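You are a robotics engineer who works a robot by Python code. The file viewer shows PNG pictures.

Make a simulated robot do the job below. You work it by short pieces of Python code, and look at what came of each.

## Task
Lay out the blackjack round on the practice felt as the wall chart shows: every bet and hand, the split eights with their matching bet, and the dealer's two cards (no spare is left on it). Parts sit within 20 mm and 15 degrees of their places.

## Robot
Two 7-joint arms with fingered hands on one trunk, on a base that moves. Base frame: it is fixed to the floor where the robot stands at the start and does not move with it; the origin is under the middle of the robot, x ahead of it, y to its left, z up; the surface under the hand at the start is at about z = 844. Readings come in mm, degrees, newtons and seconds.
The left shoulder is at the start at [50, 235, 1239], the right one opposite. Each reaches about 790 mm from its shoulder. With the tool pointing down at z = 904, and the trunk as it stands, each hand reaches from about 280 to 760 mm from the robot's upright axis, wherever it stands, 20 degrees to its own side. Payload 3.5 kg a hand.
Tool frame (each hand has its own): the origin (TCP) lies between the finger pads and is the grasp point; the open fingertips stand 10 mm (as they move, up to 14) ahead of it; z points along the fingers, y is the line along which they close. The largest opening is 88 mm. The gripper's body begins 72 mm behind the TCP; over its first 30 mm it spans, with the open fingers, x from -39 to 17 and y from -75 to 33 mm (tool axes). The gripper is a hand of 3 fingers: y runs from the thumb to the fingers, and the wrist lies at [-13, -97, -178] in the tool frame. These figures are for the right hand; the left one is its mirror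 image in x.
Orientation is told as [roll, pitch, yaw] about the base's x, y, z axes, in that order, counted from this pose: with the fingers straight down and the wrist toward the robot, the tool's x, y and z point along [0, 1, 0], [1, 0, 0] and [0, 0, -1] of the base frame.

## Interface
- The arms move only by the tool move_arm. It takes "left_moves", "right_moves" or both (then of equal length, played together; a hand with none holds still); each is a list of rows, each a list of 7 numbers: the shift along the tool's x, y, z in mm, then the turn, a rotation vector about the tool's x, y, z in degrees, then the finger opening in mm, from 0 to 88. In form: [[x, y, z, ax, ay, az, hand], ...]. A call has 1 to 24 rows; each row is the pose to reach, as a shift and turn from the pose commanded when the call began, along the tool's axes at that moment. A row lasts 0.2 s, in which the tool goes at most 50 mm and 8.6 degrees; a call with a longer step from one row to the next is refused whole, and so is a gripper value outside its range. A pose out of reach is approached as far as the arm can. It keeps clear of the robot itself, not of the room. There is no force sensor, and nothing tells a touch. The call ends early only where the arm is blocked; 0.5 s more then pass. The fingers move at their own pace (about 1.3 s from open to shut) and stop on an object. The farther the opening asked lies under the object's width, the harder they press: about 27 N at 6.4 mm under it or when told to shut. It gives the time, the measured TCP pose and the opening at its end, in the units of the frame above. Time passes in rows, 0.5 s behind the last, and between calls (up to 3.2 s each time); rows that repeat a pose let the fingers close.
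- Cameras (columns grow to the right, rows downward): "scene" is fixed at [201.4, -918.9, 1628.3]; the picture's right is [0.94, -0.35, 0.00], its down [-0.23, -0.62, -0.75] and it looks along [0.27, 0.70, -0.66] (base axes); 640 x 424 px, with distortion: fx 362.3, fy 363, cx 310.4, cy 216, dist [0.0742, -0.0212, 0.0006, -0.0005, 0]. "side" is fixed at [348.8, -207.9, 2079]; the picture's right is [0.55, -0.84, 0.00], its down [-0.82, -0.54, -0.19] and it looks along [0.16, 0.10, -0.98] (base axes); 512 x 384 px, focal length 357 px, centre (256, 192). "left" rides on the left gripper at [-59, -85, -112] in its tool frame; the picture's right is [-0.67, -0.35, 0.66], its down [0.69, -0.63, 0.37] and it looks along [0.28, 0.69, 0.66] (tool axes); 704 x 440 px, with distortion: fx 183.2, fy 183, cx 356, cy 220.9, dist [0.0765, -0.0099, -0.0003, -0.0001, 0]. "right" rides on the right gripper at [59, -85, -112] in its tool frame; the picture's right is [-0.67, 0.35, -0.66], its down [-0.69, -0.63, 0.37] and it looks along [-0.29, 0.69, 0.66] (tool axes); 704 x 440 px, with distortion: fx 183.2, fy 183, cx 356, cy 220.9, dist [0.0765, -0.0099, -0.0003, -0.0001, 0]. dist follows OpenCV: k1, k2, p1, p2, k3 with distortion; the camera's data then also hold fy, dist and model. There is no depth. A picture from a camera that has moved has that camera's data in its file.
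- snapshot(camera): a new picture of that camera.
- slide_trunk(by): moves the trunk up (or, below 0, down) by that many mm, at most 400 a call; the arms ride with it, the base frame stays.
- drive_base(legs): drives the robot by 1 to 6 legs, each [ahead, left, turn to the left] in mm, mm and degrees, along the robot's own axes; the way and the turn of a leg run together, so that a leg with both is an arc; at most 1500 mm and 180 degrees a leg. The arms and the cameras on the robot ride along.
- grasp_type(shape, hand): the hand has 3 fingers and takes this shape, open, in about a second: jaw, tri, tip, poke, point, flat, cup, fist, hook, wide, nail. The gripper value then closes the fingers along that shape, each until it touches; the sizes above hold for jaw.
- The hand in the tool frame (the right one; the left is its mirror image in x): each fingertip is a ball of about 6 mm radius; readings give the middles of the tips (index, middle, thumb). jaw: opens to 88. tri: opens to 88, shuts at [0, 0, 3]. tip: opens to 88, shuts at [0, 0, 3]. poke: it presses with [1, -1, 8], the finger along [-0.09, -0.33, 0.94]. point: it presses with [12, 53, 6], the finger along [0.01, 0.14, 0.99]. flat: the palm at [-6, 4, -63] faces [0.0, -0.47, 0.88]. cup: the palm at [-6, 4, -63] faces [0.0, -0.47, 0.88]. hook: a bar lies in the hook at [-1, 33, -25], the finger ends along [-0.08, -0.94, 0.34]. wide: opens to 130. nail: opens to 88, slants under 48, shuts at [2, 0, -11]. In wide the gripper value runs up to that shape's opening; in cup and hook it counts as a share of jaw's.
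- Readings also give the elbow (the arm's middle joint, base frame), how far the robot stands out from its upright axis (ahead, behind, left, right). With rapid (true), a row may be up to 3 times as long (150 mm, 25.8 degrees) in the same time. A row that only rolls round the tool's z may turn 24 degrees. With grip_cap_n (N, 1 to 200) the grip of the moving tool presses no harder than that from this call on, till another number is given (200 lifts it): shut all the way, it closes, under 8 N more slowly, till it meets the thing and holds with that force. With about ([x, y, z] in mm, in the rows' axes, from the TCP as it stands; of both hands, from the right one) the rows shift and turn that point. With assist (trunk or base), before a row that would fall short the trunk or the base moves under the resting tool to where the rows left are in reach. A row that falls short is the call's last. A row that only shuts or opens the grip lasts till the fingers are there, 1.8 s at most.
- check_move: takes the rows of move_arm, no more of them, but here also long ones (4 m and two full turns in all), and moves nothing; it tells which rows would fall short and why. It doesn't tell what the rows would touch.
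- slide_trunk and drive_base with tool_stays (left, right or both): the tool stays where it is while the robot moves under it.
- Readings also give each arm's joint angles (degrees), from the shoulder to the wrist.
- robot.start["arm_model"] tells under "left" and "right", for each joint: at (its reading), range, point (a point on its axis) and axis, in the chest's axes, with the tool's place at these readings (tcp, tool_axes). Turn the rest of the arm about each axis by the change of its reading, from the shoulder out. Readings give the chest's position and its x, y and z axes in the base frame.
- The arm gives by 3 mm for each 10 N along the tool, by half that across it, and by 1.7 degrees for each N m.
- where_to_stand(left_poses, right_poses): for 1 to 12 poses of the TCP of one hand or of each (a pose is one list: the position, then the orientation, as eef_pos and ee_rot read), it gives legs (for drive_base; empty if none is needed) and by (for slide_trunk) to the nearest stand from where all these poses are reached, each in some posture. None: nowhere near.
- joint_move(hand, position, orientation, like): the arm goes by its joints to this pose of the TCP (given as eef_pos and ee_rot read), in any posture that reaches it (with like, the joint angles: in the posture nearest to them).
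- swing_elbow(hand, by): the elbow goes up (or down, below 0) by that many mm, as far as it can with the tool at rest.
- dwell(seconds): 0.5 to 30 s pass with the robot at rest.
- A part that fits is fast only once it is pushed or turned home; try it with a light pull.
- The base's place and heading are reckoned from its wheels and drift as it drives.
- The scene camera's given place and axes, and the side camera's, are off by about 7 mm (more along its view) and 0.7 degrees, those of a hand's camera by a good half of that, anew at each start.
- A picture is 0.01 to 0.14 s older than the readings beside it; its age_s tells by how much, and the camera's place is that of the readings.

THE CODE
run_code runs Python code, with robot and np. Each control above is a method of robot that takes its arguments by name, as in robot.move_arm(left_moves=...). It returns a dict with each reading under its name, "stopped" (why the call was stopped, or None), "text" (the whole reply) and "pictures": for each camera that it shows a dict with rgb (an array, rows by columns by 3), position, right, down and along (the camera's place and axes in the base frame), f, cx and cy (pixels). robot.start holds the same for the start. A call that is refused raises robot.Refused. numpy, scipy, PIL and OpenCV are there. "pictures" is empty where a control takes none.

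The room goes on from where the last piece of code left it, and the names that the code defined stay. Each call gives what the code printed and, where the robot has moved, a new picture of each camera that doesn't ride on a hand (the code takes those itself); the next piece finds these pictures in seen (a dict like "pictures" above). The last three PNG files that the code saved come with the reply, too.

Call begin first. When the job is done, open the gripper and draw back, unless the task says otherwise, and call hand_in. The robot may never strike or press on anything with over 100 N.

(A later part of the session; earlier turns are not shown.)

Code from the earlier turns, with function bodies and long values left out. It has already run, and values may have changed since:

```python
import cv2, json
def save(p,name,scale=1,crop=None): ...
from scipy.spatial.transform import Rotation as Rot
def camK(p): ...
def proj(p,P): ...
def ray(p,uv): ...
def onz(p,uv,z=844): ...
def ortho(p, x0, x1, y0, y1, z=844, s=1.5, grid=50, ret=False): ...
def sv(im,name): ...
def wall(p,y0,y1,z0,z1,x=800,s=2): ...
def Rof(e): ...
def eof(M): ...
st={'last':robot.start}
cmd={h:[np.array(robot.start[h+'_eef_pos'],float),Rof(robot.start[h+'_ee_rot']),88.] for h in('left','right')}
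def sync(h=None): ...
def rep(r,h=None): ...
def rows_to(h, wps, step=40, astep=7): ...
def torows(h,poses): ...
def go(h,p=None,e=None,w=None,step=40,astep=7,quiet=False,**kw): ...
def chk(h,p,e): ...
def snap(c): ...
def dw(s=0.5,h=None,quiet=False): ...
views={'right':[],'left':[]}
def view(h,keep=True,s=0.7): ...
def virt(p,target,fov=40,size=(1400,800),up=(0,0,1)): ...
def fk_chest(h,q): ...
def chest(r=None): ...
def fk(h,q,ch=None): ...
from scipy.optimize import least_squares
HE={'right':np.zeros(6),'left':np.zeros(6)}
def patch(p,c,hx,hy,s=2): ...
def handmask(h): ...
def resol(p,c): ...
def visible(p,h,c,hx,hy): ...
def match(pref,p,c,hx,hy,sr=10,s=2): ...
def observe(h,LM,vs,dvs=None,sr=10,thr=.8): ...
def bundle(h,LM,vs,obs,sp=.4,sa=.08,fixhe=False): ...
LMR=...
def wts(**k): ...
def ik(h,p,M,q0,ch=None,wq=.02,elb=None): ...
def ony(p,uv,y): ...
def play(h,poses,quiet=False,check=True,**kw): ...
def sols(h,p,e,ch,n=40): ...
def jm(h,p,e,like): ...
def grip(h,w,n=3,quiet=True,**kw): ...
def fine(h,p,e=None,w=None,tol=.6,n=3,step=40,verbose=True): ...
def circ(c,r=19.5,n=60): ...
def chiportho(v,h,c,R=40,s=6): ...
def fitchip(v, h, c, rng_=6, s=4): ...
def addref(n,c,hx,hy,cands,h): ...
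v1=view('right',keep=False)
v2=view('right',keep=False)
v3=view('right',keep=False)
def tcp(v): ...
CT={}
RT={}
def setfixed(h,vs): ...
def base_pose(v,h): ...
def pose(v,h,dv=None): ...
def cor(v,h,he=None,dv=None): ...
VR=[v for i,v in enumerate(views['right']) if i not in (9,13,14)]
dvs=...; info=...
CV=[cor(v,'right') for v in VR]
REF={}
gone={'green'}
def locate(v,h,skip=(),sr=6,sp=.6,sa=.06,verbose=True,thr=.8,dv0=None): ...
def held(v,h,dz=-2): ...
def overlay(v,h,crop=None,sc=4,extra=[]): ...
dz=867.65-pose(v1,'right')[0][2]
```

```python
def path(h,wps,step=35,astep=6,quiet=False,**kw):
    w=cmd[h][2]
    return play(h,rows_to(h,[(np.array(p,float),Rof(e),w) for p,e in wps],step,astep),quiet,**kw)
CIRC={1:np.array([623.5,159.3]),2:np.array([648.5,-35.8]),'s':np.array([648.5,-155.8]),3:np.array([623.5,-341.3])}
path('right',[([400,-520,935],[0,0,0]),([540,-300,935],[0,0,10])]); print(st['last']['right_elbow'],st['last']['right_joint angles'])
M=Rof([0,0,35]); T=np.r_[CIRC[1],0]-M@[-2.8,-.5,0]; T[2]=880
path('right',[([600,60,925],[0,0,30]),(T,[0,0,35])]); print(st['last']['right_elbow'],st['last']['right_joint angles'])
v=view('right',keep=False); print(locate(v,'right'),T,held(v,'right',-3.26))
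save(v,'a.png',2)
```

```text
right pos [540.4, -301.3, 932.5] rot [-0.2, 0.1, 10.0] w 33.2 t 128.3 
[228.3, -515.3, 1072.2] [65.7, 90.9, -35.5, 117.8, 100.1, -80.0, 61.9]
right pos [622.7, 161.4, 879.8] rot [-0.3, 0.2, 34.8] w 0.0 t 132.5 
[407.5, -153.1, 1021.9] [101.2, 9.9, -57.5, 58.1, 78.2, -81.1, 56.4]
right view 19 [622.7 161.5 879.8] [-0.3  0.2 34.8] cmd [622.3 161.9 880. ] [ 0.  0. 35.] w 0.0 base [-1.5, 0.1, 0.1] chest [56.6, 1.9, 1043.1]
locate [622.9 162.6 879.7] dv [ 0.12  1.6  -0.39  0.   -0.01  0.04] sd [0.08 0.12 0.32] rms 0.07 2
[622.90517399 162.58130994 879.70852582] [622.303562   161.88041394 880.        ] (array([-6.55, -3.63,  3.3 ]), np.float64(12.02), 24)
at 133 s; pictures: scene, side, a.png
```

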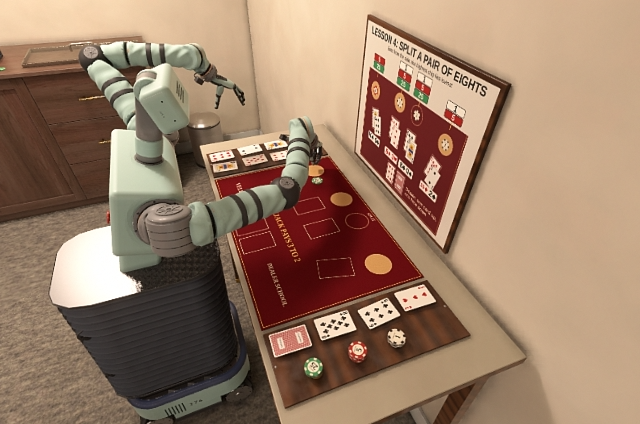

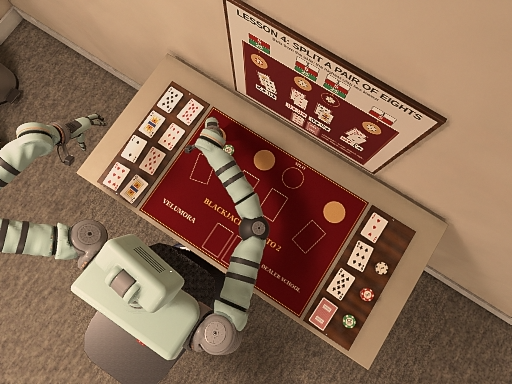

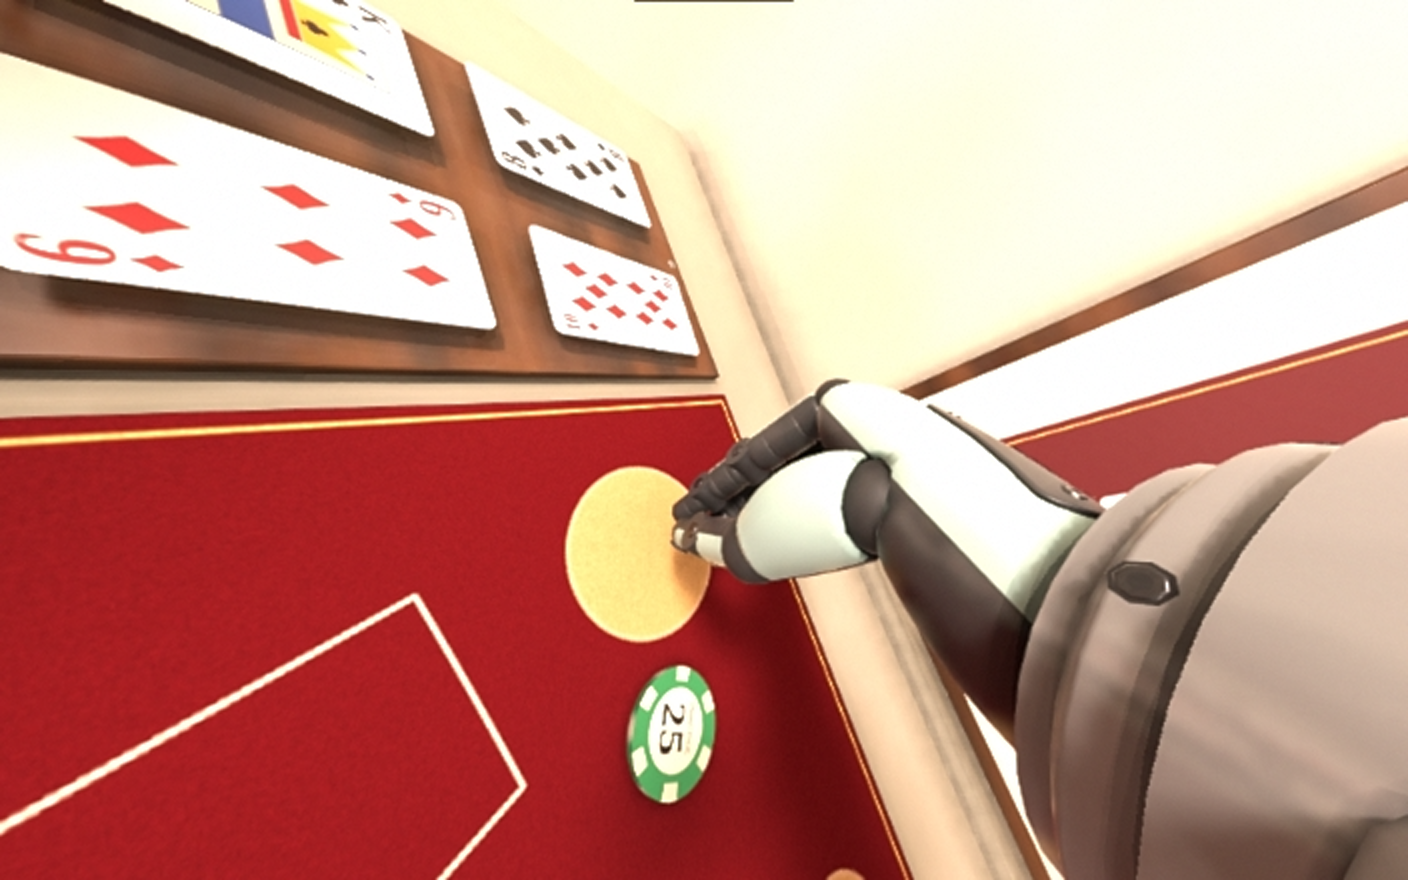

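```python
grip('right',39)
v=view('right',keep=False); locate(v,'right')
c=onz(cor(v,'right'),[(336,367)],846.7)[0]; print(c); G1=fitchip(v,'right',c); print(G1)
# more landmarks from this region
go('right',[622,175,862],step=10)
for z in (857,855,854,853,852,851,850,849):
    go('right',[622,175,z],quiet=True,check=False)
    v=view('right',keep=False,s=.5); locate(v,'right'); print('   cmd',z,v['tips'].tolist())
go('right',[622,175,880],step=10)
```

```text
grip 39 -> 38.6 [[4.9, 24.6, 3.5], [-9.9, 25.3, 4.4], [-0.4, -26.1, 2.0]] [622.7 161.5 879.8]
right view 19 [622.7 161.5 879.8] [-0.3  0.2 34.8] cmd [622.3 161.9 880. ] [ 0.  0. 35.] w 38.6 base [-1.5, 0.1, 0.1] chest [56.6, 1.9, 1043.1]
locate [622.9 162.6 879.7] dv [ 0.09  1.6  -0.39  0.   -0.01  0.04] sd [0.08 0.12 0.32] rms 0.07 2
[605.58230208  91.53640866 846.7       ]
(array([607.93677678,  92.30970539, 846.7       ]), np.float64(12.66209696348297), np.float64(115.77973175048828))
right pos [622.3, 174.0, 860.6] rot [-0.3, 0.3, 34.8] w 38.7 t 136.5 
right view 19 [623.2 174.8 855.8] [-0.3  0.2 34.8] cmd [622. 175. 857.] [ 0.  0. 35.] w 38.7 base [-1.5, 0.1, 0.1] chest [56.6, 2.0, 1043.1]
locate [622.5 176.  855.7] dv [ 0.03  1.21 -0.03  0.   -0.   -0.01] sd [0.11 0.12 0.59] rms 0.01 1
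   cmd 857 [[4.9, 24.6, 3.5], [-9.9, 25.3, 4.4], [-0.4, -26.1, 2.0]]
right view 19 [623.4 175.  855.3] [-0.3  0.1 34.8] cmd [622. 175. 855.] [ 0.  0. 35.] w 38.8 base [-1.5, 0.1, 0.1] chest [56.3, 1.9, 1043.2]
locate [622.2 175.9 854.9] dv [-0.95  1.58 -0.12  0.   -0.   -0.01] sd [0.11 0.12 0.62] rms 0.02 1
   cmd 855 [[4.9, 24.6, 3.5], [-10.2, 26.9, 2.7], [-0.4, -26.1, 2.0]]
right view 19 [621.1 175.3 853.4] [-0.1  0.1 34.9] cmd [622. 175. 854.] [ 0.  0. 35.] w 39.3 base [-1.5, 0.1, 0.1] chest [56.0, 2.0, 1043.2]
locate [621.7 175.8 853.9] dv [ 0.08  1.31 -0.02  0.   -0.   -0.01] sd [0.11 0.12 0.59] rms 0.01 1
   cmd 854 [[5.2, 25.3, 3.4], [-9.3, 26.3, 3.5], [-0.4, -26.1, 2.0]]
right view 19 [622.4 174.8 852. ] [-0.2  0.2 34.8] cmd [622. 175. 853.] [ 0.  0. 35.] w 40.1 base [-1.5, 0.1, 0.1] chest [56.1, 1.3, 1042.8]
locate [622.2 175.1 853. ] dv [-0.68  0.82 -0.1   0.   -0.   -0.01] sd [0.11 0.12 0.61] rms 0.01 1
   cmd 853 [[4.7, 26.3, 3.0], [-8.4, 25.0, 3.2], [-0.4, -26.1, 2.0]]
right view 19 [621.6 175.3 853.6] [ 0.   0.  34.9] cmd [622. 175. 852.] [ 0.  0. 35.] w 39.4 base [-1.5, 0.1, 0.1] chest [55.7, 1.2, 1042.8]
locate [621.9 175.9 853.4] dv [ 0.5   0.66  0.04  0.   -0.   -0.01] sd [0.11 0.12 0.6 ] rms 0.01 1
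   cmd 852 [[4.9, 24.2, 3.4], [-8.3, 26.0, 2.6], [-0.4, -26.3, 2.1]]
right view 19 [621.9 174.7 853.6] [-0.2 -0.  34.9] cmd [622. 175. 851.] [ 0.  0. 35.] w 38.6 base [-1.5, 0.1, 0.1] chest [55.5, 1.2, 1042.9]
locate [622.  175.4 854.4] dv [ 0.51  0.97  0.04  0.   -0.   -0.01] sd [0.11 0.12 0.6 ] rms 0.01 1
   cmd 851 [[4.9, 24.2, 3.4], [-8.3, 26.0, 2.6], [0.3, -25.6, 2.6]]
right view 19 [621.7 175.3 853.4] [-0.1  0.  34.8] cmd [622. 175. 850.] [ 0.  0. 35.] w 38.5 base [-1.5, 0.1, 0.1] chest [55.5, 2.1, 1040.6]
locate [621.8 176.1 854.2] dv [ 0.59  1.    0.04  0.   -0.   -0.01] sd [0.11 0.12 0.6 ] rms 0.01 1
   cmd 850 [[4.9, 24.2, 3.4], [-9.2, 25.5, 2.8], [-1.0, -24.9, 2.9]]
right view 19 [621.3 175.1 853.9] [ 0.  -0.2 35. ] cmd [622. 175. 849.] [ 0.  0. 35.] w 39.4 base [-1.5, 0.1, 0.1] chest [55.4, 1.9, 1040.6]
locate [622.7 175.9 853.4] dv [-0.35  0.47 -0.07  0.   -0.   -0.01] sd [0.11 0.12 0.6 ] rms 0.01 1
   cmd 849 [[4.9, 24.2, 3.4], [-9.2, 25.5, 2.8], [0.5, -26.0, 1.7]]
right pos [623.1, 175.1, 879.2] rot [-0.1, 0.0, 35.0] w 39.0 t 146.4
at 146 s; pictures: scene, side
```

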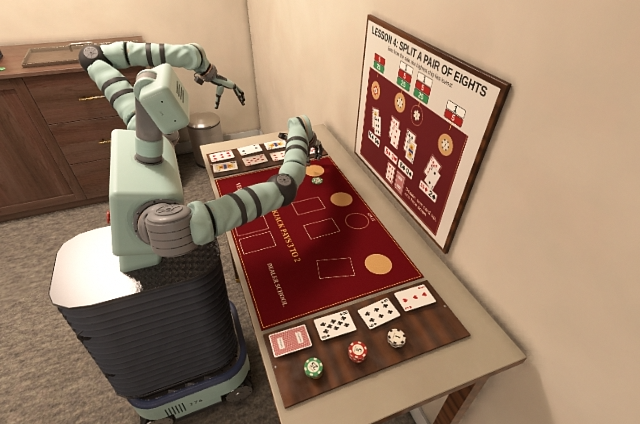

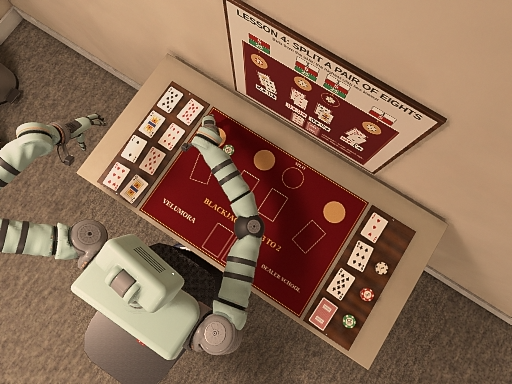

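```python
go('right',[615,130,900],step=20)
r=robot.grasp_type(shape='nail',hand='right'); rep(r,'right'); print(r['right_fingertips']); cmd['right'][2]=88
ims=[]
for w in (56,48,40,30):
    grip('right',w); v=view('right',keep=False,s=.5); ims.append(overlay(v,'right',crop=(290,190,410,330),sc=3))
sv(np.hstack(ims),'a.png')
```

```text
right pos [614.0, 130.6, 899.5] rot [-0.1, -0.1, 35.0] w 39.0 t 147.4 
right pos [614.0, 131.0, 899.3] rot [-0.1, 0.0, 35.0] w 80.1 t 148.3 
[[1.2, 48.0, 1.5], [-6.8, -3.6, -37.8], [0.5, -49.2, 1.0]]
grip 56 -> 56.9 [[-0.2, 34.6, -6.2], [-6.7, -2.6, -39.4], [0.0, -34.1, -5.3]] [614.  131.  899.2]
right view 19 [614.  131.  899.2] [-0.1  0.  35. ] cmd [615. 130. 900.] [ 0.  0. 35.] w 56.3 base [-1.5, 0.1, 0.1] chest [56.2, 2.2, 1042.2]
grip 48 -> 49.1 [[-0.5, 30.0, -9.6], [-6.3, -3.8, -39.0], [0.1, -29.6, -10.7]] [614.  131.  899.2]
right view 19 [614.  131.  899.2] [-0.1  0.  35. ] cmd [615. 130. 900.] [ 0.  0. 35.] w 47.5 base [-1.5, 0.1, 0.1] chest [56.2, 2.2, 1042.2]
grip 40 -> 39.9 [[0.8, 25.7, -10.0], [-7.1, -2.6, -40.1], [-0.2, -26.4, -12.4]] [614.  131.  899.2]
right view 19 [614.  131.  899.2] [-0.1  0.  35. ] cmd [615. 130. 900.] [ 0.  0. 35.] w 40.4 base [-1.5, 0.1, 0.1] chest [56.2, 2.2, 1042.2]
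grip 30 -> 30.9 [[1.6, 20.6, -10.8], [-6.8, -2.9, -38.9], [1.7, -22.4, -11.7]] [614.  131.  899.2]
right view 19 [614.  131.  899.2] [-0.1  0.  35. ] cmd [615. 130. 900.] [ 0.  0. 35.] w 30.8 base [-1.5, 0.1, 0.1] chest [56.2, 2.2, 1042.2]
at 156 s; pictures: scene, side, a.png
```

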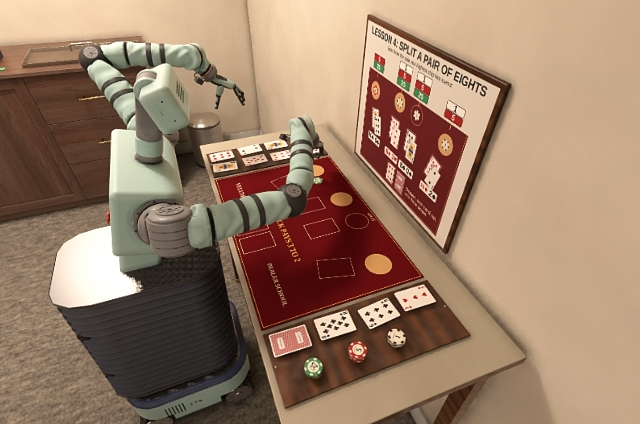

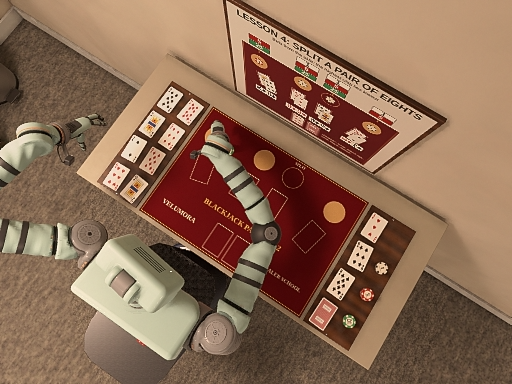

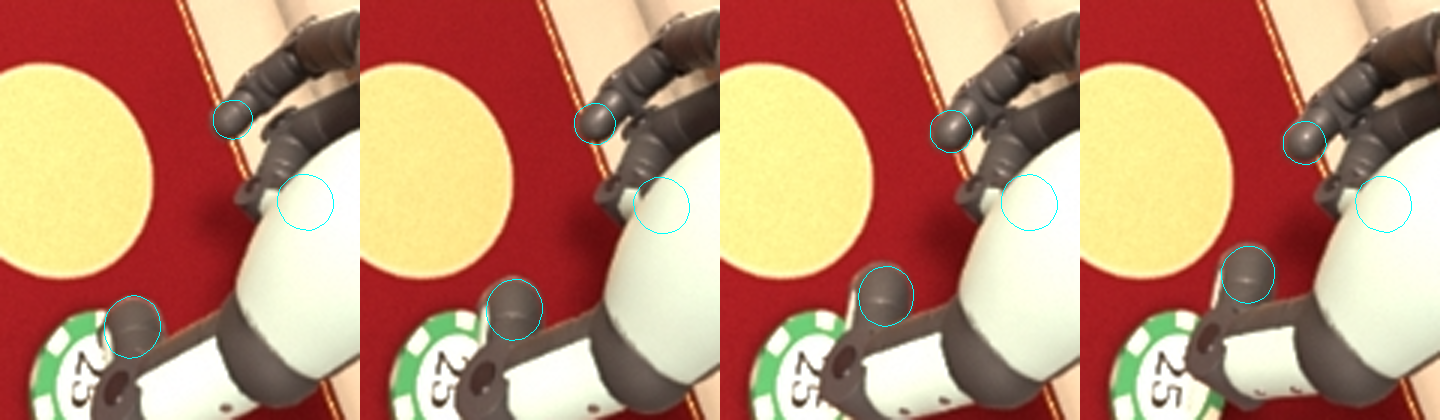

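```python
addref('g_felt',G1[0],13,13,[cor(view('right',keep=False),'right')],'right') if False else None
grip('right',50)
go('right',[607.9,92.3,870],[0,0,30],step=15)
v=view('right',keep=False); locate(v,'right'); print(fitchip(v,'right',G1[0]))
for z in (852,846,843,841,839.5):
    r=go('right',[607.9,92.3,z],step=8,check=False); print(r['right_fingertips'])
v=view('right',keep=False); locate(v,'right'); print(fitchip(v,'right',G1[0]))
sv(overlay(v,'right',crop=(290,200,400,320),sc=8),'a.png')
```

```text
grip 50 -> 49.5 [[-0.2, 30.3, -10.0], [-6.8, -2.9, -38.9], [-0.3, -31.5, -9.8]] [614.  131.  899.2]
right pos [607.9, 91.3, 867.8] rot [-0.1, -0.1, 30.1] w 49.5 t 158.8 
right view 19 [607.9  91.7 868. ] [-0.1  0.  30.1] cmd [607.9  92.3 870. ] [ 0.  0. 30.] w 49.5 base [-1.5, 0.1, 0.1] chest [56.5, 2.1, 1041.9]
locate [607.7  92.3 869. ] dv [0.12 0.82 0.26 0.   0.   0.  ] sd [0.11 0.12 0.29] rms 0.02 2
(array([607.79387064,  92.04685443, 846.7       ]), np.float64(12.744965676363506), np.float64(109.48480987548828))
right pos [607.0, 90.8, 851.5] rot [-0.1, 0.0, 30.2] w 49.5 t 160.5 
[[-0.2, 30.3, -10.0], [-6.8, -2.9, -38.9], [-0.3, -31.5, -9.8]]
right pos [608.8, 93.0, 844.5] rot [-0.1, 0.0, 30.2] w 49.5 t 161.2 
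[[-0.2, 30.3, -10.0], [-6.8, -2.9, -38.9], [-0.3, -31.5, -9.8]]
right pos [607.4, 93.0, 840.8] rot [-0.1, 0.0, 30.1] w 49.5 t 161.7 
[[-0.2, 30.3, -10.0], [-6.8, -2.9, -38.9], [-0.3, -31.5, -9.8]]
right pos [608.0, 92.0, 842.1] rot [-0.1, 0.0, 30.2] w 49.5 t 162.2 
[[-0.2, 30.3, -10.0], [-6.8, -2.9, -38.9], [0.7, -32.4, -11.6]]
right pos [607.9, 92.1, 842.0] rot [-0.1, -0.1, 30.2] w 49.5 t 162.4 
[[-0.2, 30.3, -10.0], [-6.8, -2.9, -38.9], [-0.2, -32.0, -10.4]]
right view 19 [607.6  92.5 842.6] [-0.1 -0.1 30.2] cmd [607.9  92.3 839.5] [ 0.  0. 30.] w 50.2 base [-1.5, 0.1, 0.1] chest [56.6, 2.1, 1042.7]
locate [607.1  92.8 841.5] dv [ 0.03  0.67 -0.12 -0.01 -0.    0.  ] sd [0.1  0.11 0.22] rms 0.03 2
(array([607.70162815,  92.05305257, 846.7       ]), np.float64(12.646345085879187), np.float64(116.85115814208984))
at 163 s; pictures: scene, side, a.png
```

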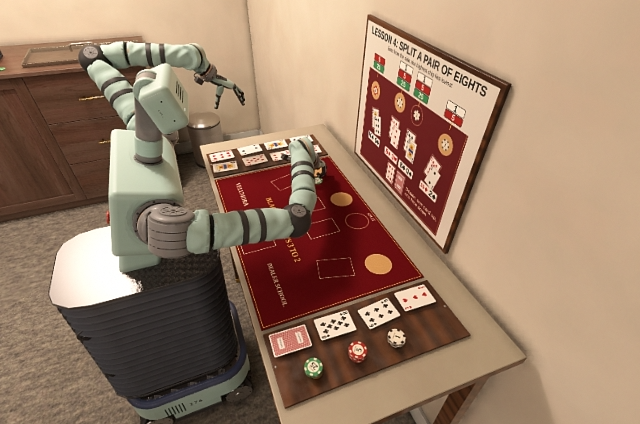

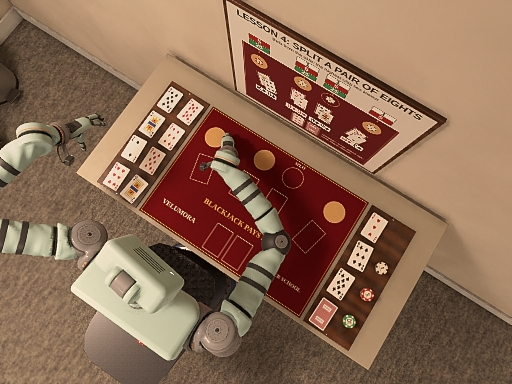

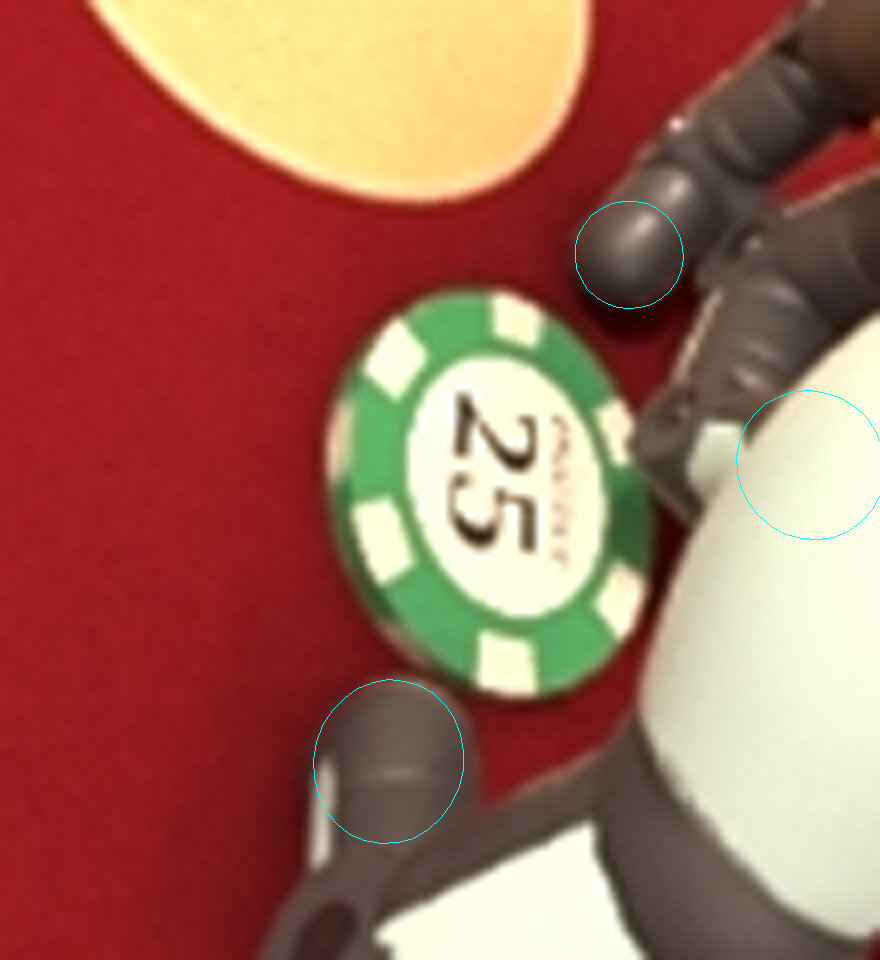

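```python
r=grip('right',0,n=3,grip_cap_n=5)
v1=view('right',keep=False,s=.5); locate(v1,'right')
go('right',cmd['right'][0]+[0,0,14],step=7)
v2=view('right',keep=False,s=.5); locate(v2,'right'); print(v2['tips'].tolist())
sv(np.hstack([overlay(v,'right',crop=(290,200,400,320),sc=6) for v in (v1,v2)]),'a.png')
```

```text
grip 0 -> 35.8 [[0.3, 22.6, -10.8], [-6.8, -2.9, -38.9], [-0.4, -25.6, -11.3]] [608.3  92.8 838.5]
right view 19 [608.   92.8 839. ] [-0.1  0.  30.2] cmd [607.9  92.3 839.5] [ 0.  0. 30.] w 32.6 base [-1.5, 0.1, 0.1] chest [55.5, 1.7, 1043.5]
locate [607.7  92.9 839.9] dv [-0.43  0.72  0.24  0.    0.   -0.  ] sd [0.1  0.11 0.21] rms 0.01 2
right pos [608.7, 93.1, 853.2] rot [-0.1, 0.0, 30.2] w 31.9 t 165.5 
right view 19 [608.8  93.2 852.8] [-0.1  0.  30.2] cmd [607.9  92.3 853.5] [ 0.  0. 30.] w 31.9 base [-1.5, 0.1, 0.1] chest [56.0, 1.8, 1043.4]
locate [608.3  92.8 852.6] dv [-0.09  0.71 -0.18 -0.   -0.   -0.  ] sd [0.1  0.11 0.24] rms 0.02 2
[[1.1, 22.2, -10.4], [-7.4, -2.7, -46.5], [1.0, -23.9, -11.0]]
at 166 s; pictures: scene, side, a.png
```

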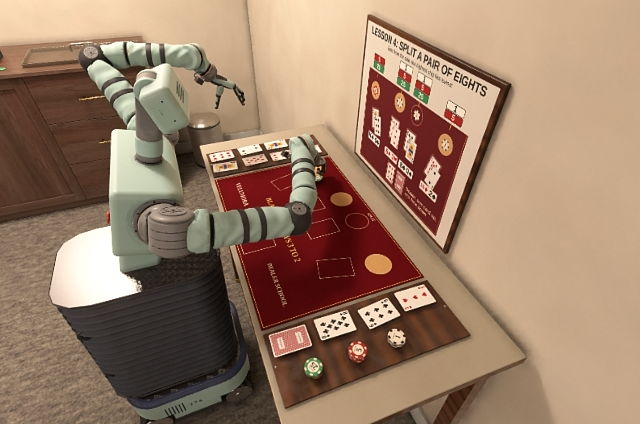

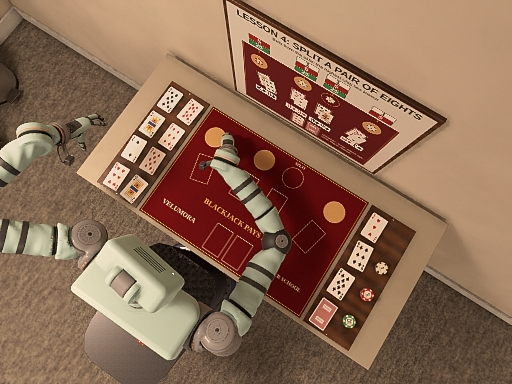

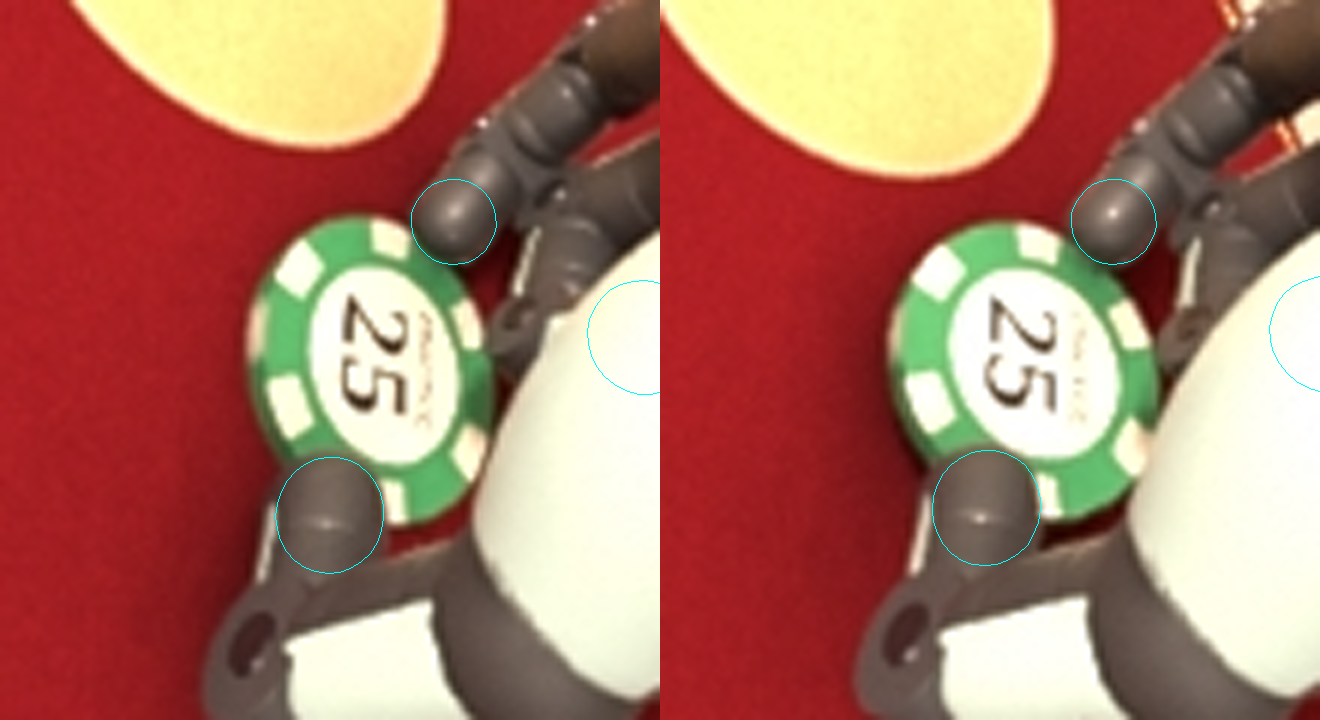

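```python
print(held(v1,'right',6.8),held(v2,'right',6.8))
go('right',[623.5,159,853],step=12)
v=view('right',keep=False,s=.5); locate(v,'right'); hp=held(v,'right',6.8); print(hp)
T,M=pose(v,'right'); cc=T+M@hp[0]; print(cc)
d=np.r_[CIRC[1]-cc[:2],0]
go('right',cmd['right'][0]+d+[0,0,-11.5],step=5)
grip('right',52)
go('right',cmd['right'][0]+[0,0,35],step=10)
v=view('right',keep=False,s=.5); locate(v,'right'); print(fitchip(v,'right',np.r_[CIRC[1],846.7]))
save(v,'a.png',2)
```

```text
(array([-0.65, -0.75, -6.8 ]), np.float64(12.66), 118) (array([ 0.5, -1.6, -6.8]), np.float64(12.73), 78)
right pos [623.6, 158.6, 851.7] rot [-0.3, 0.1, 30.2] w 31.9 t 167.8 
right view 19 [623.6 158.7 851.6] [-0.3 -0.  30.2] cmd [623.5 159.  853. ] [ 0.  0. 30.] w 31.9 base [-1.5, 0.1, 0.1] chest [56.0, 2.1, 1043.4]
locate [623.7 159.7 852.1] dv [ 0.07  1.84  0.01  0.    0.   -0.01] sd [0.1  0.11 0.59] rms 0.01 1
(array([ 1.72, -2.44, -6.81]), np.float64(12.33), 72)
[620.70300855 159.96926071 858.91703815]
right pos [625.1, 158.3, 841.0] rot [-0.3, 0.0, 30.2] w 32.5 t 169.3 
grip 52 -> 51.9 [[-0.1, 34.1, -8.4], [-6.8, -3.0, -39.9], [0.9, -34.0, -8.6]] [625.5 157.7 843.1]
right pos [625.5, 159.1, 875.7] rot [-0.3, 0.0, 30.1] w 51.4 t 172.4 
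right view 19 [625.5 159.2 875.4] [-0.3 -0.  30.2] cmd [626.3 158.3 876.5] [ 0.  0. 30.] w 51.4 base [-1.5, 0.1, 0.1] chest [56.7, 1.9, 1044.0]
locate [626.1 159.9 875.9] dv [ 0.8   0.71  0.05  0.   -0.   -0.01] sd [0.09 0.13 0.6 ] rms 0.01 1
(array([626.10707082, 158.74229883, 846.7       ]), np.float64(12.733349146627578), np.float64(112.1381607055664))
at 173 s; pictures: scene, side, a.png
```

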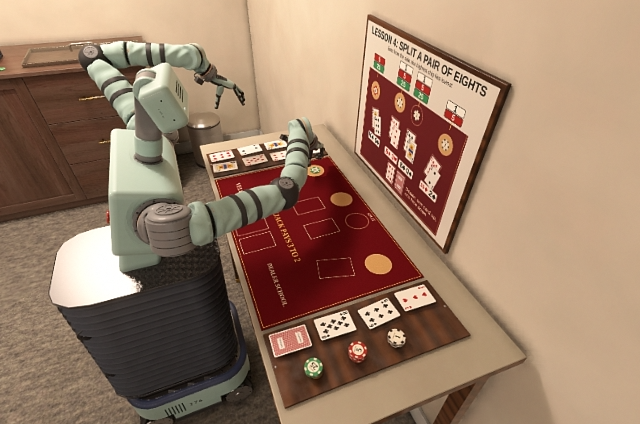

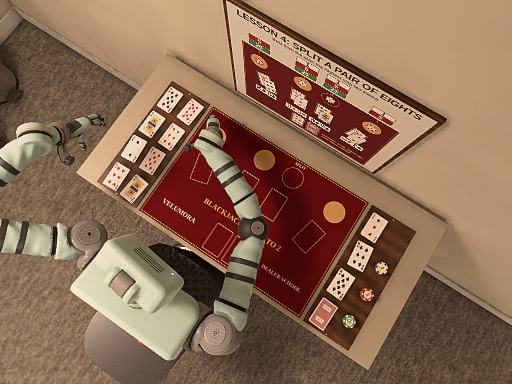

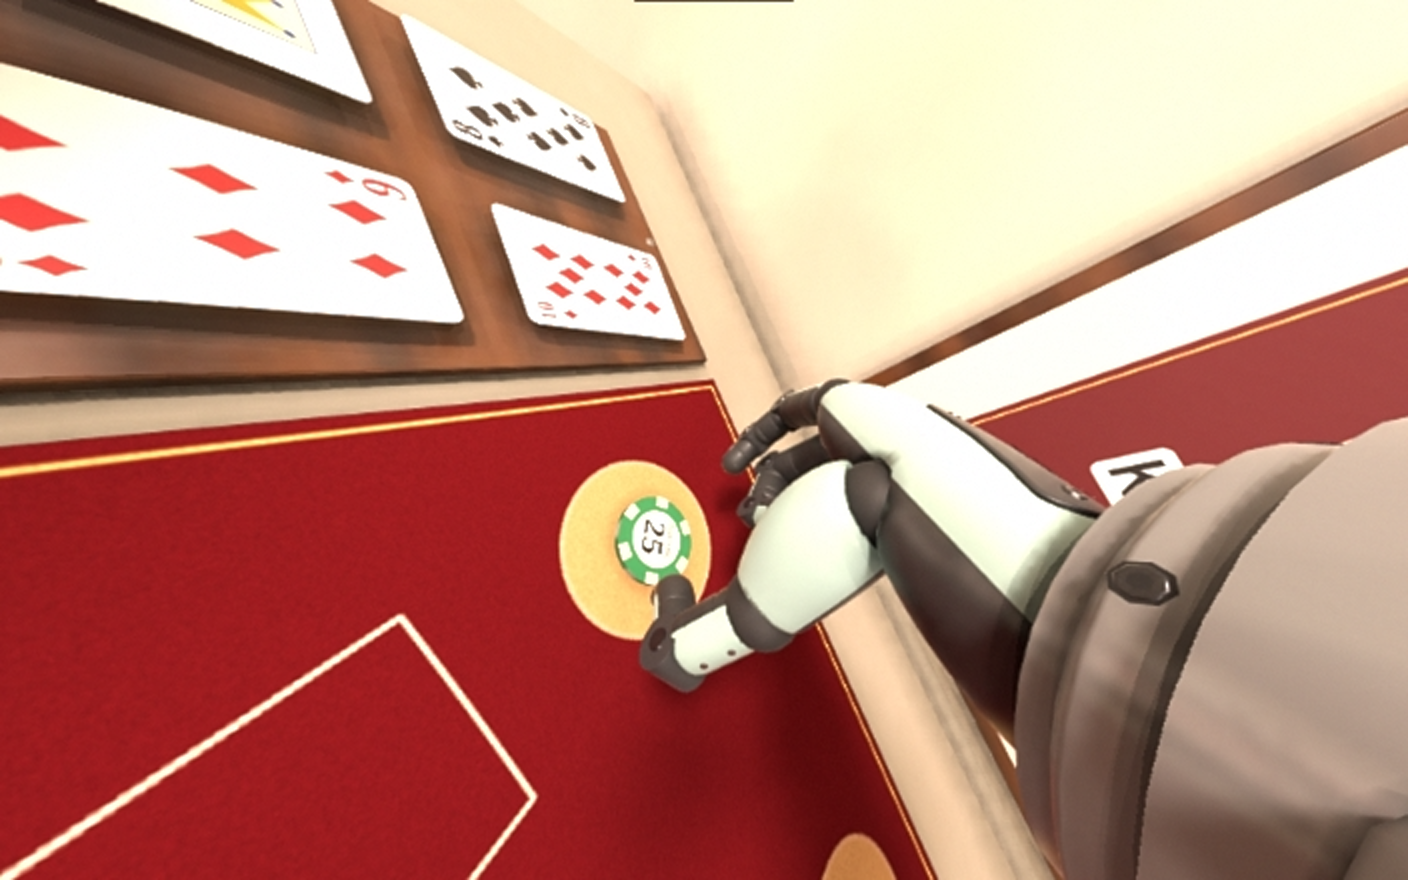

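```python
go('right',[600,60,925],[0,0,30])
r=robot.grasp_type(shape='jaw',hand='right'); st['last']=r; cmd['right'][2]=50
path('right',[([540,-300,935],[0,0,10]),([400,-520,935],[0,0,0])])
def servo(h,target,tol=.5,n=4,tolz=.3,step=10,verbose=True,**lk):
    target=np.array(target,float)
    for i in range(n+1):
        v=view_q(h); T=locate(v,h,verbose=False,**lk); er=target-T
        if verbose: print('  servo',np.round(T,2),'err',np.round(er,2),'cmd',np.round(cmd[h][0],1))
        if (np.abs(er[:2]).max()<tol and abs(er[2])<tolz) or i==n: break
        go(h,cmd[h][0]+er*(1 if i==0 else .8),step=step,quiet=True,check=False)
    return v
def view_q(h,s=.5):
    r=dw(s,h,quiet=True); p=snap(h)
    p['pos']=np.array(r[h+'_eef_pos'],float); p['M']=Rof(r[h+'_ee_rot']); p['tips']=np.array(r[h+'_fingertips']); p['base']=r['robot x, y, heading']; p['w']=r[h+'_width']; p['t']=r['time_s']
    return p
top=864.35
go('right',[338.3,-559.5,890],[0,0,0],w=50)
v=view_q('right'); locate(v,'right'); c,rad,sc=fitchip(v,'right',[338.3,-561.9,top]); print(c,rad,sc)
tg=c-cmd['right'][1]@[-2.5,-.3,0]; tg[2]=top+2.1
go('right',tg+[0,0,3],step=10)
v=servo('right',tg)
```

```text
right pos [596.7, 59.8, 924.5] rot [0.0, -0.1, 30.2] w 51.4 t 174.0 
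right pos [400.1, -520.2, 934.5] rot [-0.2, -0.2, 0.2] w 50.1 t 179.8 
right pos [339.6, -562.4, 890.4] rot [-0.1, -0.3, 0.2] w 50.1 t 180.8 
locate [ 339.  -561.7  889.9] dv [-0.13  1.22 -0.21  0.02 -0.04 -0.02] sd [0.08 0.07 0.19] rms 0.1 10
[ 338.39655334 -561.95484955  864.35      ] 12.73682615128801 115.87445831298828
right pos [339.4, -560.8, 869.5] rot [-0.1, -0.2, 0.2] w 50.1 t 182.1 
  servo [ 338.96 -561.3   869.82] err [-0.27  1.84 -3.37] cmd [ 338.7 -559.5  869.4]
  servo [ 338.74 -559.03  866.31] err [-0.05 -0.43  0.14] cmd [ 338.4 -557.6  866.1]
at 184 s; pictures: scene, side
```

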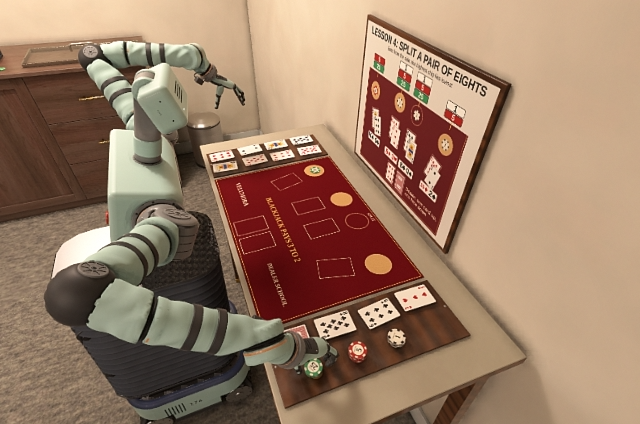

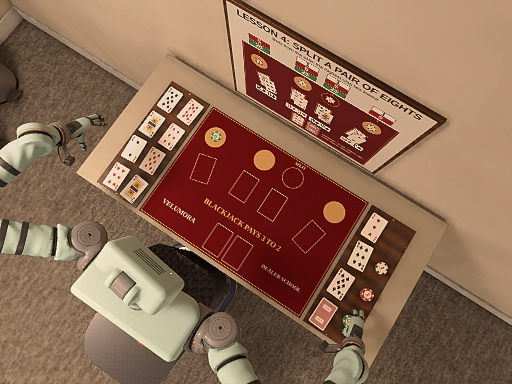

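```python
r=grip('right',0,n=4,grip_cap_n=2)
v1=view_q('right'); T=locate(v1,'right'); dz=top-T[2]; print(dz,held(v1,'right',dz),v1['w'],v1['tips'].tolist())
go('right',cmd['right'][0]+[0,0,7],step=3.5)
vs=[v1]
for i in range(3):
    v=view_q('right',s=.5 if i==0 else 4); print(v['t'],held(v,'right',dz),v['w'],v['tips'].tolist()); vs.append(v)
sv(np.hstack([overlay(v,'right',crop=(305,220,380,310),sc=6) for v in (vs[0],vs[1],vs[3])]),'a.png')
```

```text
grip 0 -> 32.9 [[5.3, 21.8, 4.0], [-8.8, 23.4, 3.1], [-0.4, -24.2, 1.9]] [ 338.7 -559.4  865.9]
locate [ 338.7 -559.   866.4] dv [-0.39  0.33  0.38  0.03 -0.06 -0.05] sd [0.07 0.06 0.17] rms 0.11 7
-2.0579257738277192 (array([-2.84, -0.44,  2.07]), np.float64(12.63), 114) 32.9 [[5.3, 21.8, 4.0], [-8.8, 23.4, 3.1], [-0.4, -24.2, 1.9]]
right pos [339.1, -560.1, 874.4] rot [-0.2, -0.2, 0.2] w 32.9 t 186.5 
187.0 (array([-2.82, -0.39,  2.07]), np.float64(12.5), 109) 32.9 [[5.3, 21.8, 4.0], [-8.8, 23.4, 3.1], [-0.4, -24.2, 1.9]]
191.0 (array([-2.83, -0.38,  2.07]), np.float64(12.52), 112) 32.9 [[5.3, 21.8, 4.0], [-8.8, 23.4, 3.1], [-0.4, -24.2, 1.9]]
195.0 (array([-2.82, -0.37,  2.07]), np.float64(12.56), 114) 32.9 [[5.3, 21.8, 4.0], [-8.8, 23.4, 3.1], [-0.4, -24.2, 1.9]]
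at 195 s; pictures: scene, side, a.png
```

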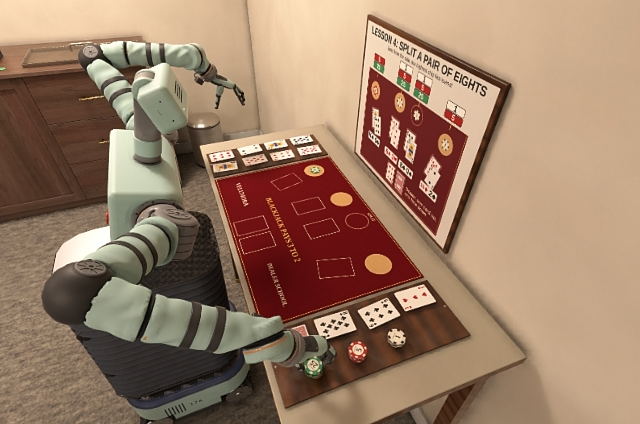

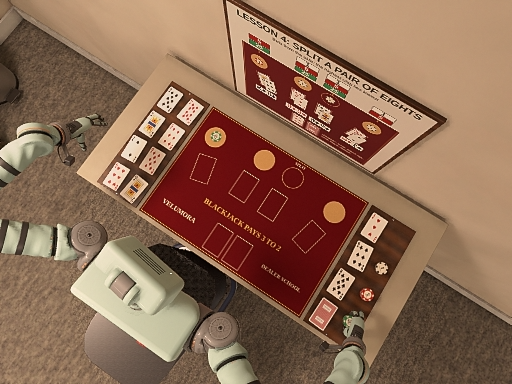

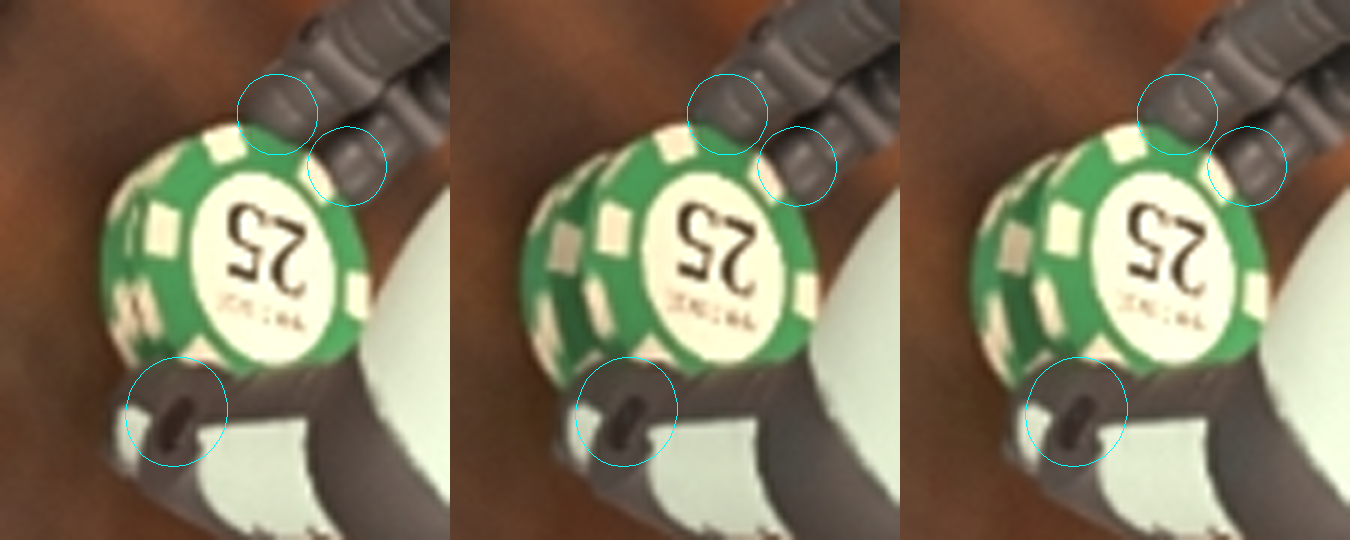

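```python
def smooth(h,p,e=None,vmax=35,amax=6,quiet=True,**kw):
    p0,M0,w=cmd[h]; p=np.array(p,float); M=M0 if e is None else (np.array(e) if np.shape(e)==(3,3) else Rof(e))
    rv=Rot.from_matrix(M0.T@M).as_rotvec(); D=np.linalg.norm(p-p0)
    n=max(2,int(np.ceil(1.5*D/vmax)),int(np.ceil(1.5*np.degrees(np.linalg.norm(rv))/amax)))
    u=np.arange(1,n+1)/n; s=3*u**2-2*u**3
    return play(h,[(p0+(p-p0)*k,M0@Rot.from_rotvec(rv*k).as_matrix(),w) for k in s],quiet=quiet,**kw)
smooth('right',cmd['right'][0]*[1,1,0]+[0,0,900],vmax=15)
v=view_q('right'); print(v['t'],held(v,'right',dz),v['w'])
smooth('right',[520,-330,895],[0,0,10])
v=view_q('right'); print(v['t'],held(v,'right',dz),v['w'],st['last']['right_elbow'])
smooth('right',[648,-33,870],[0,0,20])
v=view_q('right'); print(v['t'],held(v,'right',dz),v['w'],st['last']['right_elbow']); locate(v,'right')
save(v,'a.png',2)
```

```text
196.4 (array([-2.81, -0.36,  2.06]), np.float64(12.54), 113) 32.9
199.9 (array([-2.77, -0.36,  2.07]), np.float64(12.49), 109) 32.8 [188.6, -523.3, 1070.5]
204.4 (array([-2.85, -0.32,  2.07]), np.float64(12.51), 113) 32.8 [403.1, -309.3, 983.2]
locate [647.4 -33.3 868.5] dv [ 0.55  0.04  0.28  0.    0.   -0.01] sd [0.06 0.1  0.26] rms 0.02 2
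at 204 s; pictures: scene, side, a.png
```

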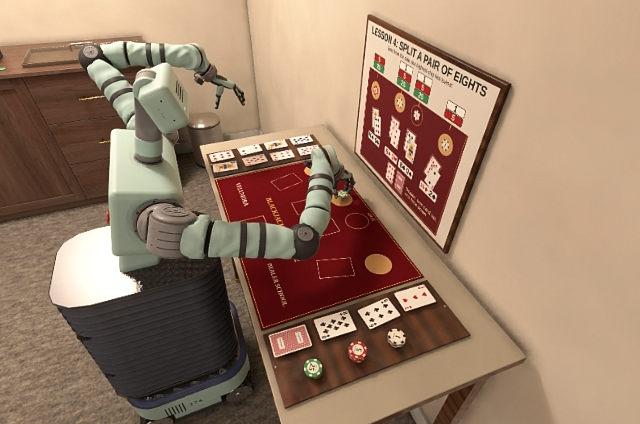

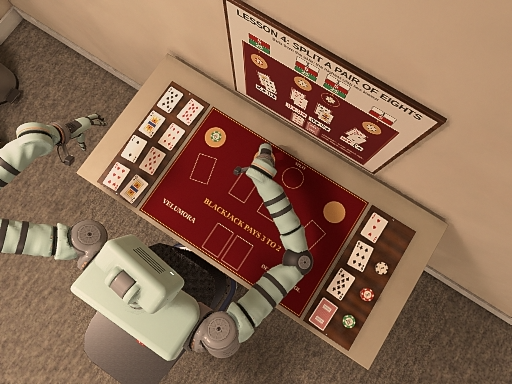

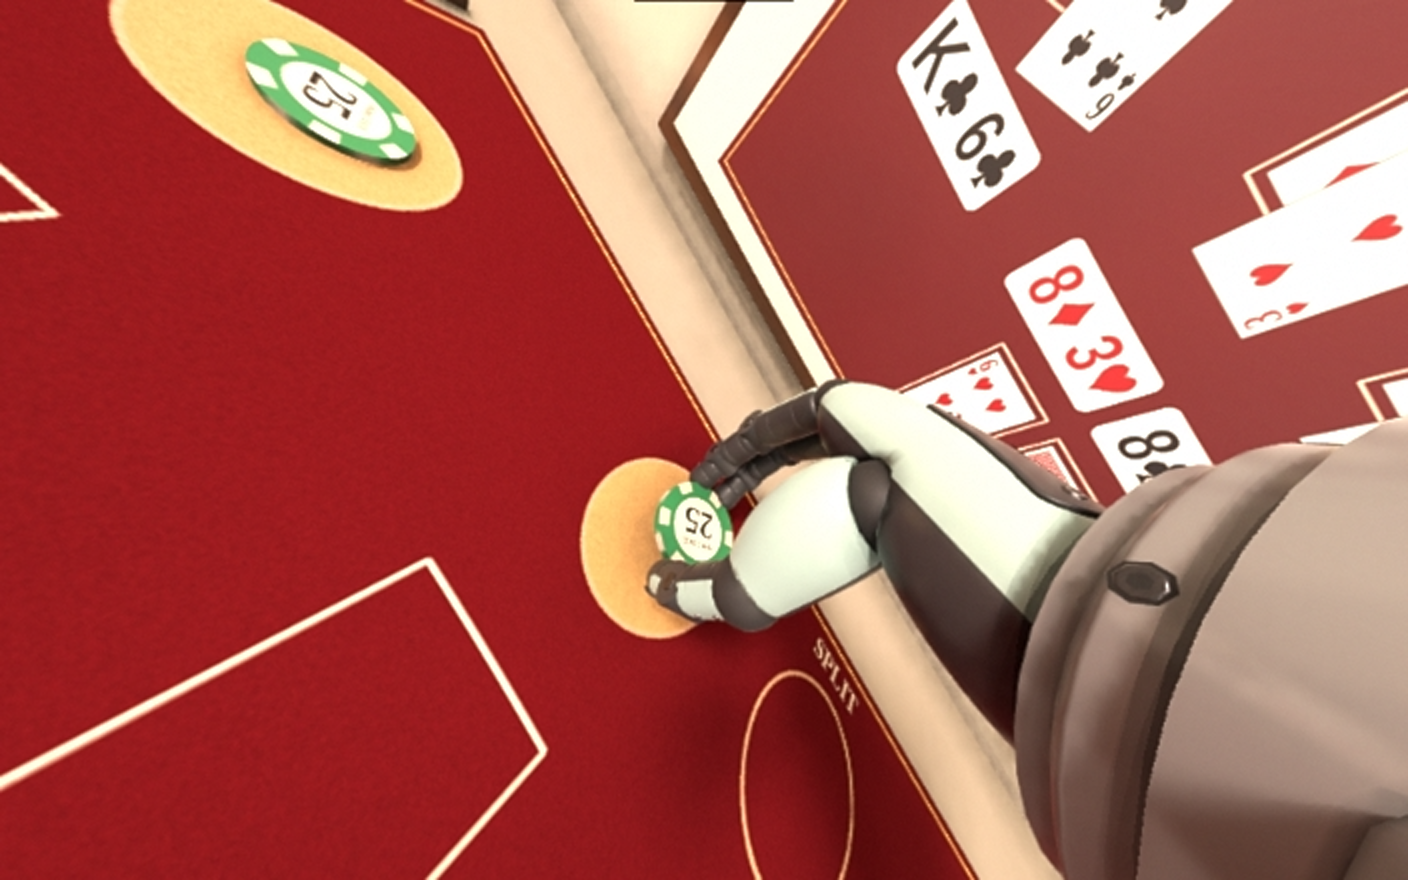

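```python
STK={1:[np.array([626.1,158.7])],2:[],'s':[],3:[]}
def putchip(key,dz,xy=None):
    h='right'; n=len(STK[key]); xy=(STK[key][-1] if n else CIRC[key]) if xy is None else xy
    v=view_q(h); T=locate(v,h); hp=held(v,h,dz); print('held',hp,v['w'])
    assert hp[2]>60 and abs(hp[1]-12.6)<.5
    tg=np.r_[xy,0]-pose(v,h)[1]@hp[0]; tg[2]=max(854.6,843.5+3.3*n+3.3-dz+1.2)
    go(h,cmd[h][0]+(tg-T)*[1,1,0]+[0,0,tg[2]+4-T[2]],step=6,quiet=True)
    v=servo(h,tg,tol=.8,tolz=.7,n=2,step=5)
    grip(h,50,n=2)
    smooth(h,cmd[h][0]+[0,0,32],vmax=15)
    v=view_q(h); locate(v,h); o=fitchip(v,h,np.r_[xy,843.4+3.3*(n+1)]); print('placed',o)
    STK[key].append(o[0][:2]); return v
v=putchip(2,dz)
sv(overlay(v,'right',crop=(280,200,400,330),sc=6),'a.png')
```

```text
locate [647.4 -33.3 868.6] dv [ 0.57  0.    0.29  0.    0.   -0.01] sd [0.06 0.1  0.26] rms 0.03 2
held (array([-2.83, -0.34,  2.07]), np.float64(12.44), 109) 32.8
  servo [647.96 -32.62 859.36] err [-0.1  -0.4  -4.76] cmd [648.4 -32.7 860. ]
  servo [648.26 -33.58 854.42] err [-0.41  0.56  0.18] cmd [648.3 -33.1 855.3]
grip 50 -> 49.0 [[5.2, 30.3, 2.5], [-8.4, 31.5, 3.6], [-0.4, -32.9, 2.2]] [648.9 -34.4 854.4]
locate [648.3 -33.6 886.4] dv [-0.2   0.99 -0.12  0.01 -0.   -0.02] sd [0.07 0.11 0.3 ] rms 0.03 2
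placed (array([648.43820882, -35.63988746, 846.7       ]), np.float64(12.716162723315488), np.float64(112.53907775878906))
at 211 s; pictures: scene, side, a.png
```

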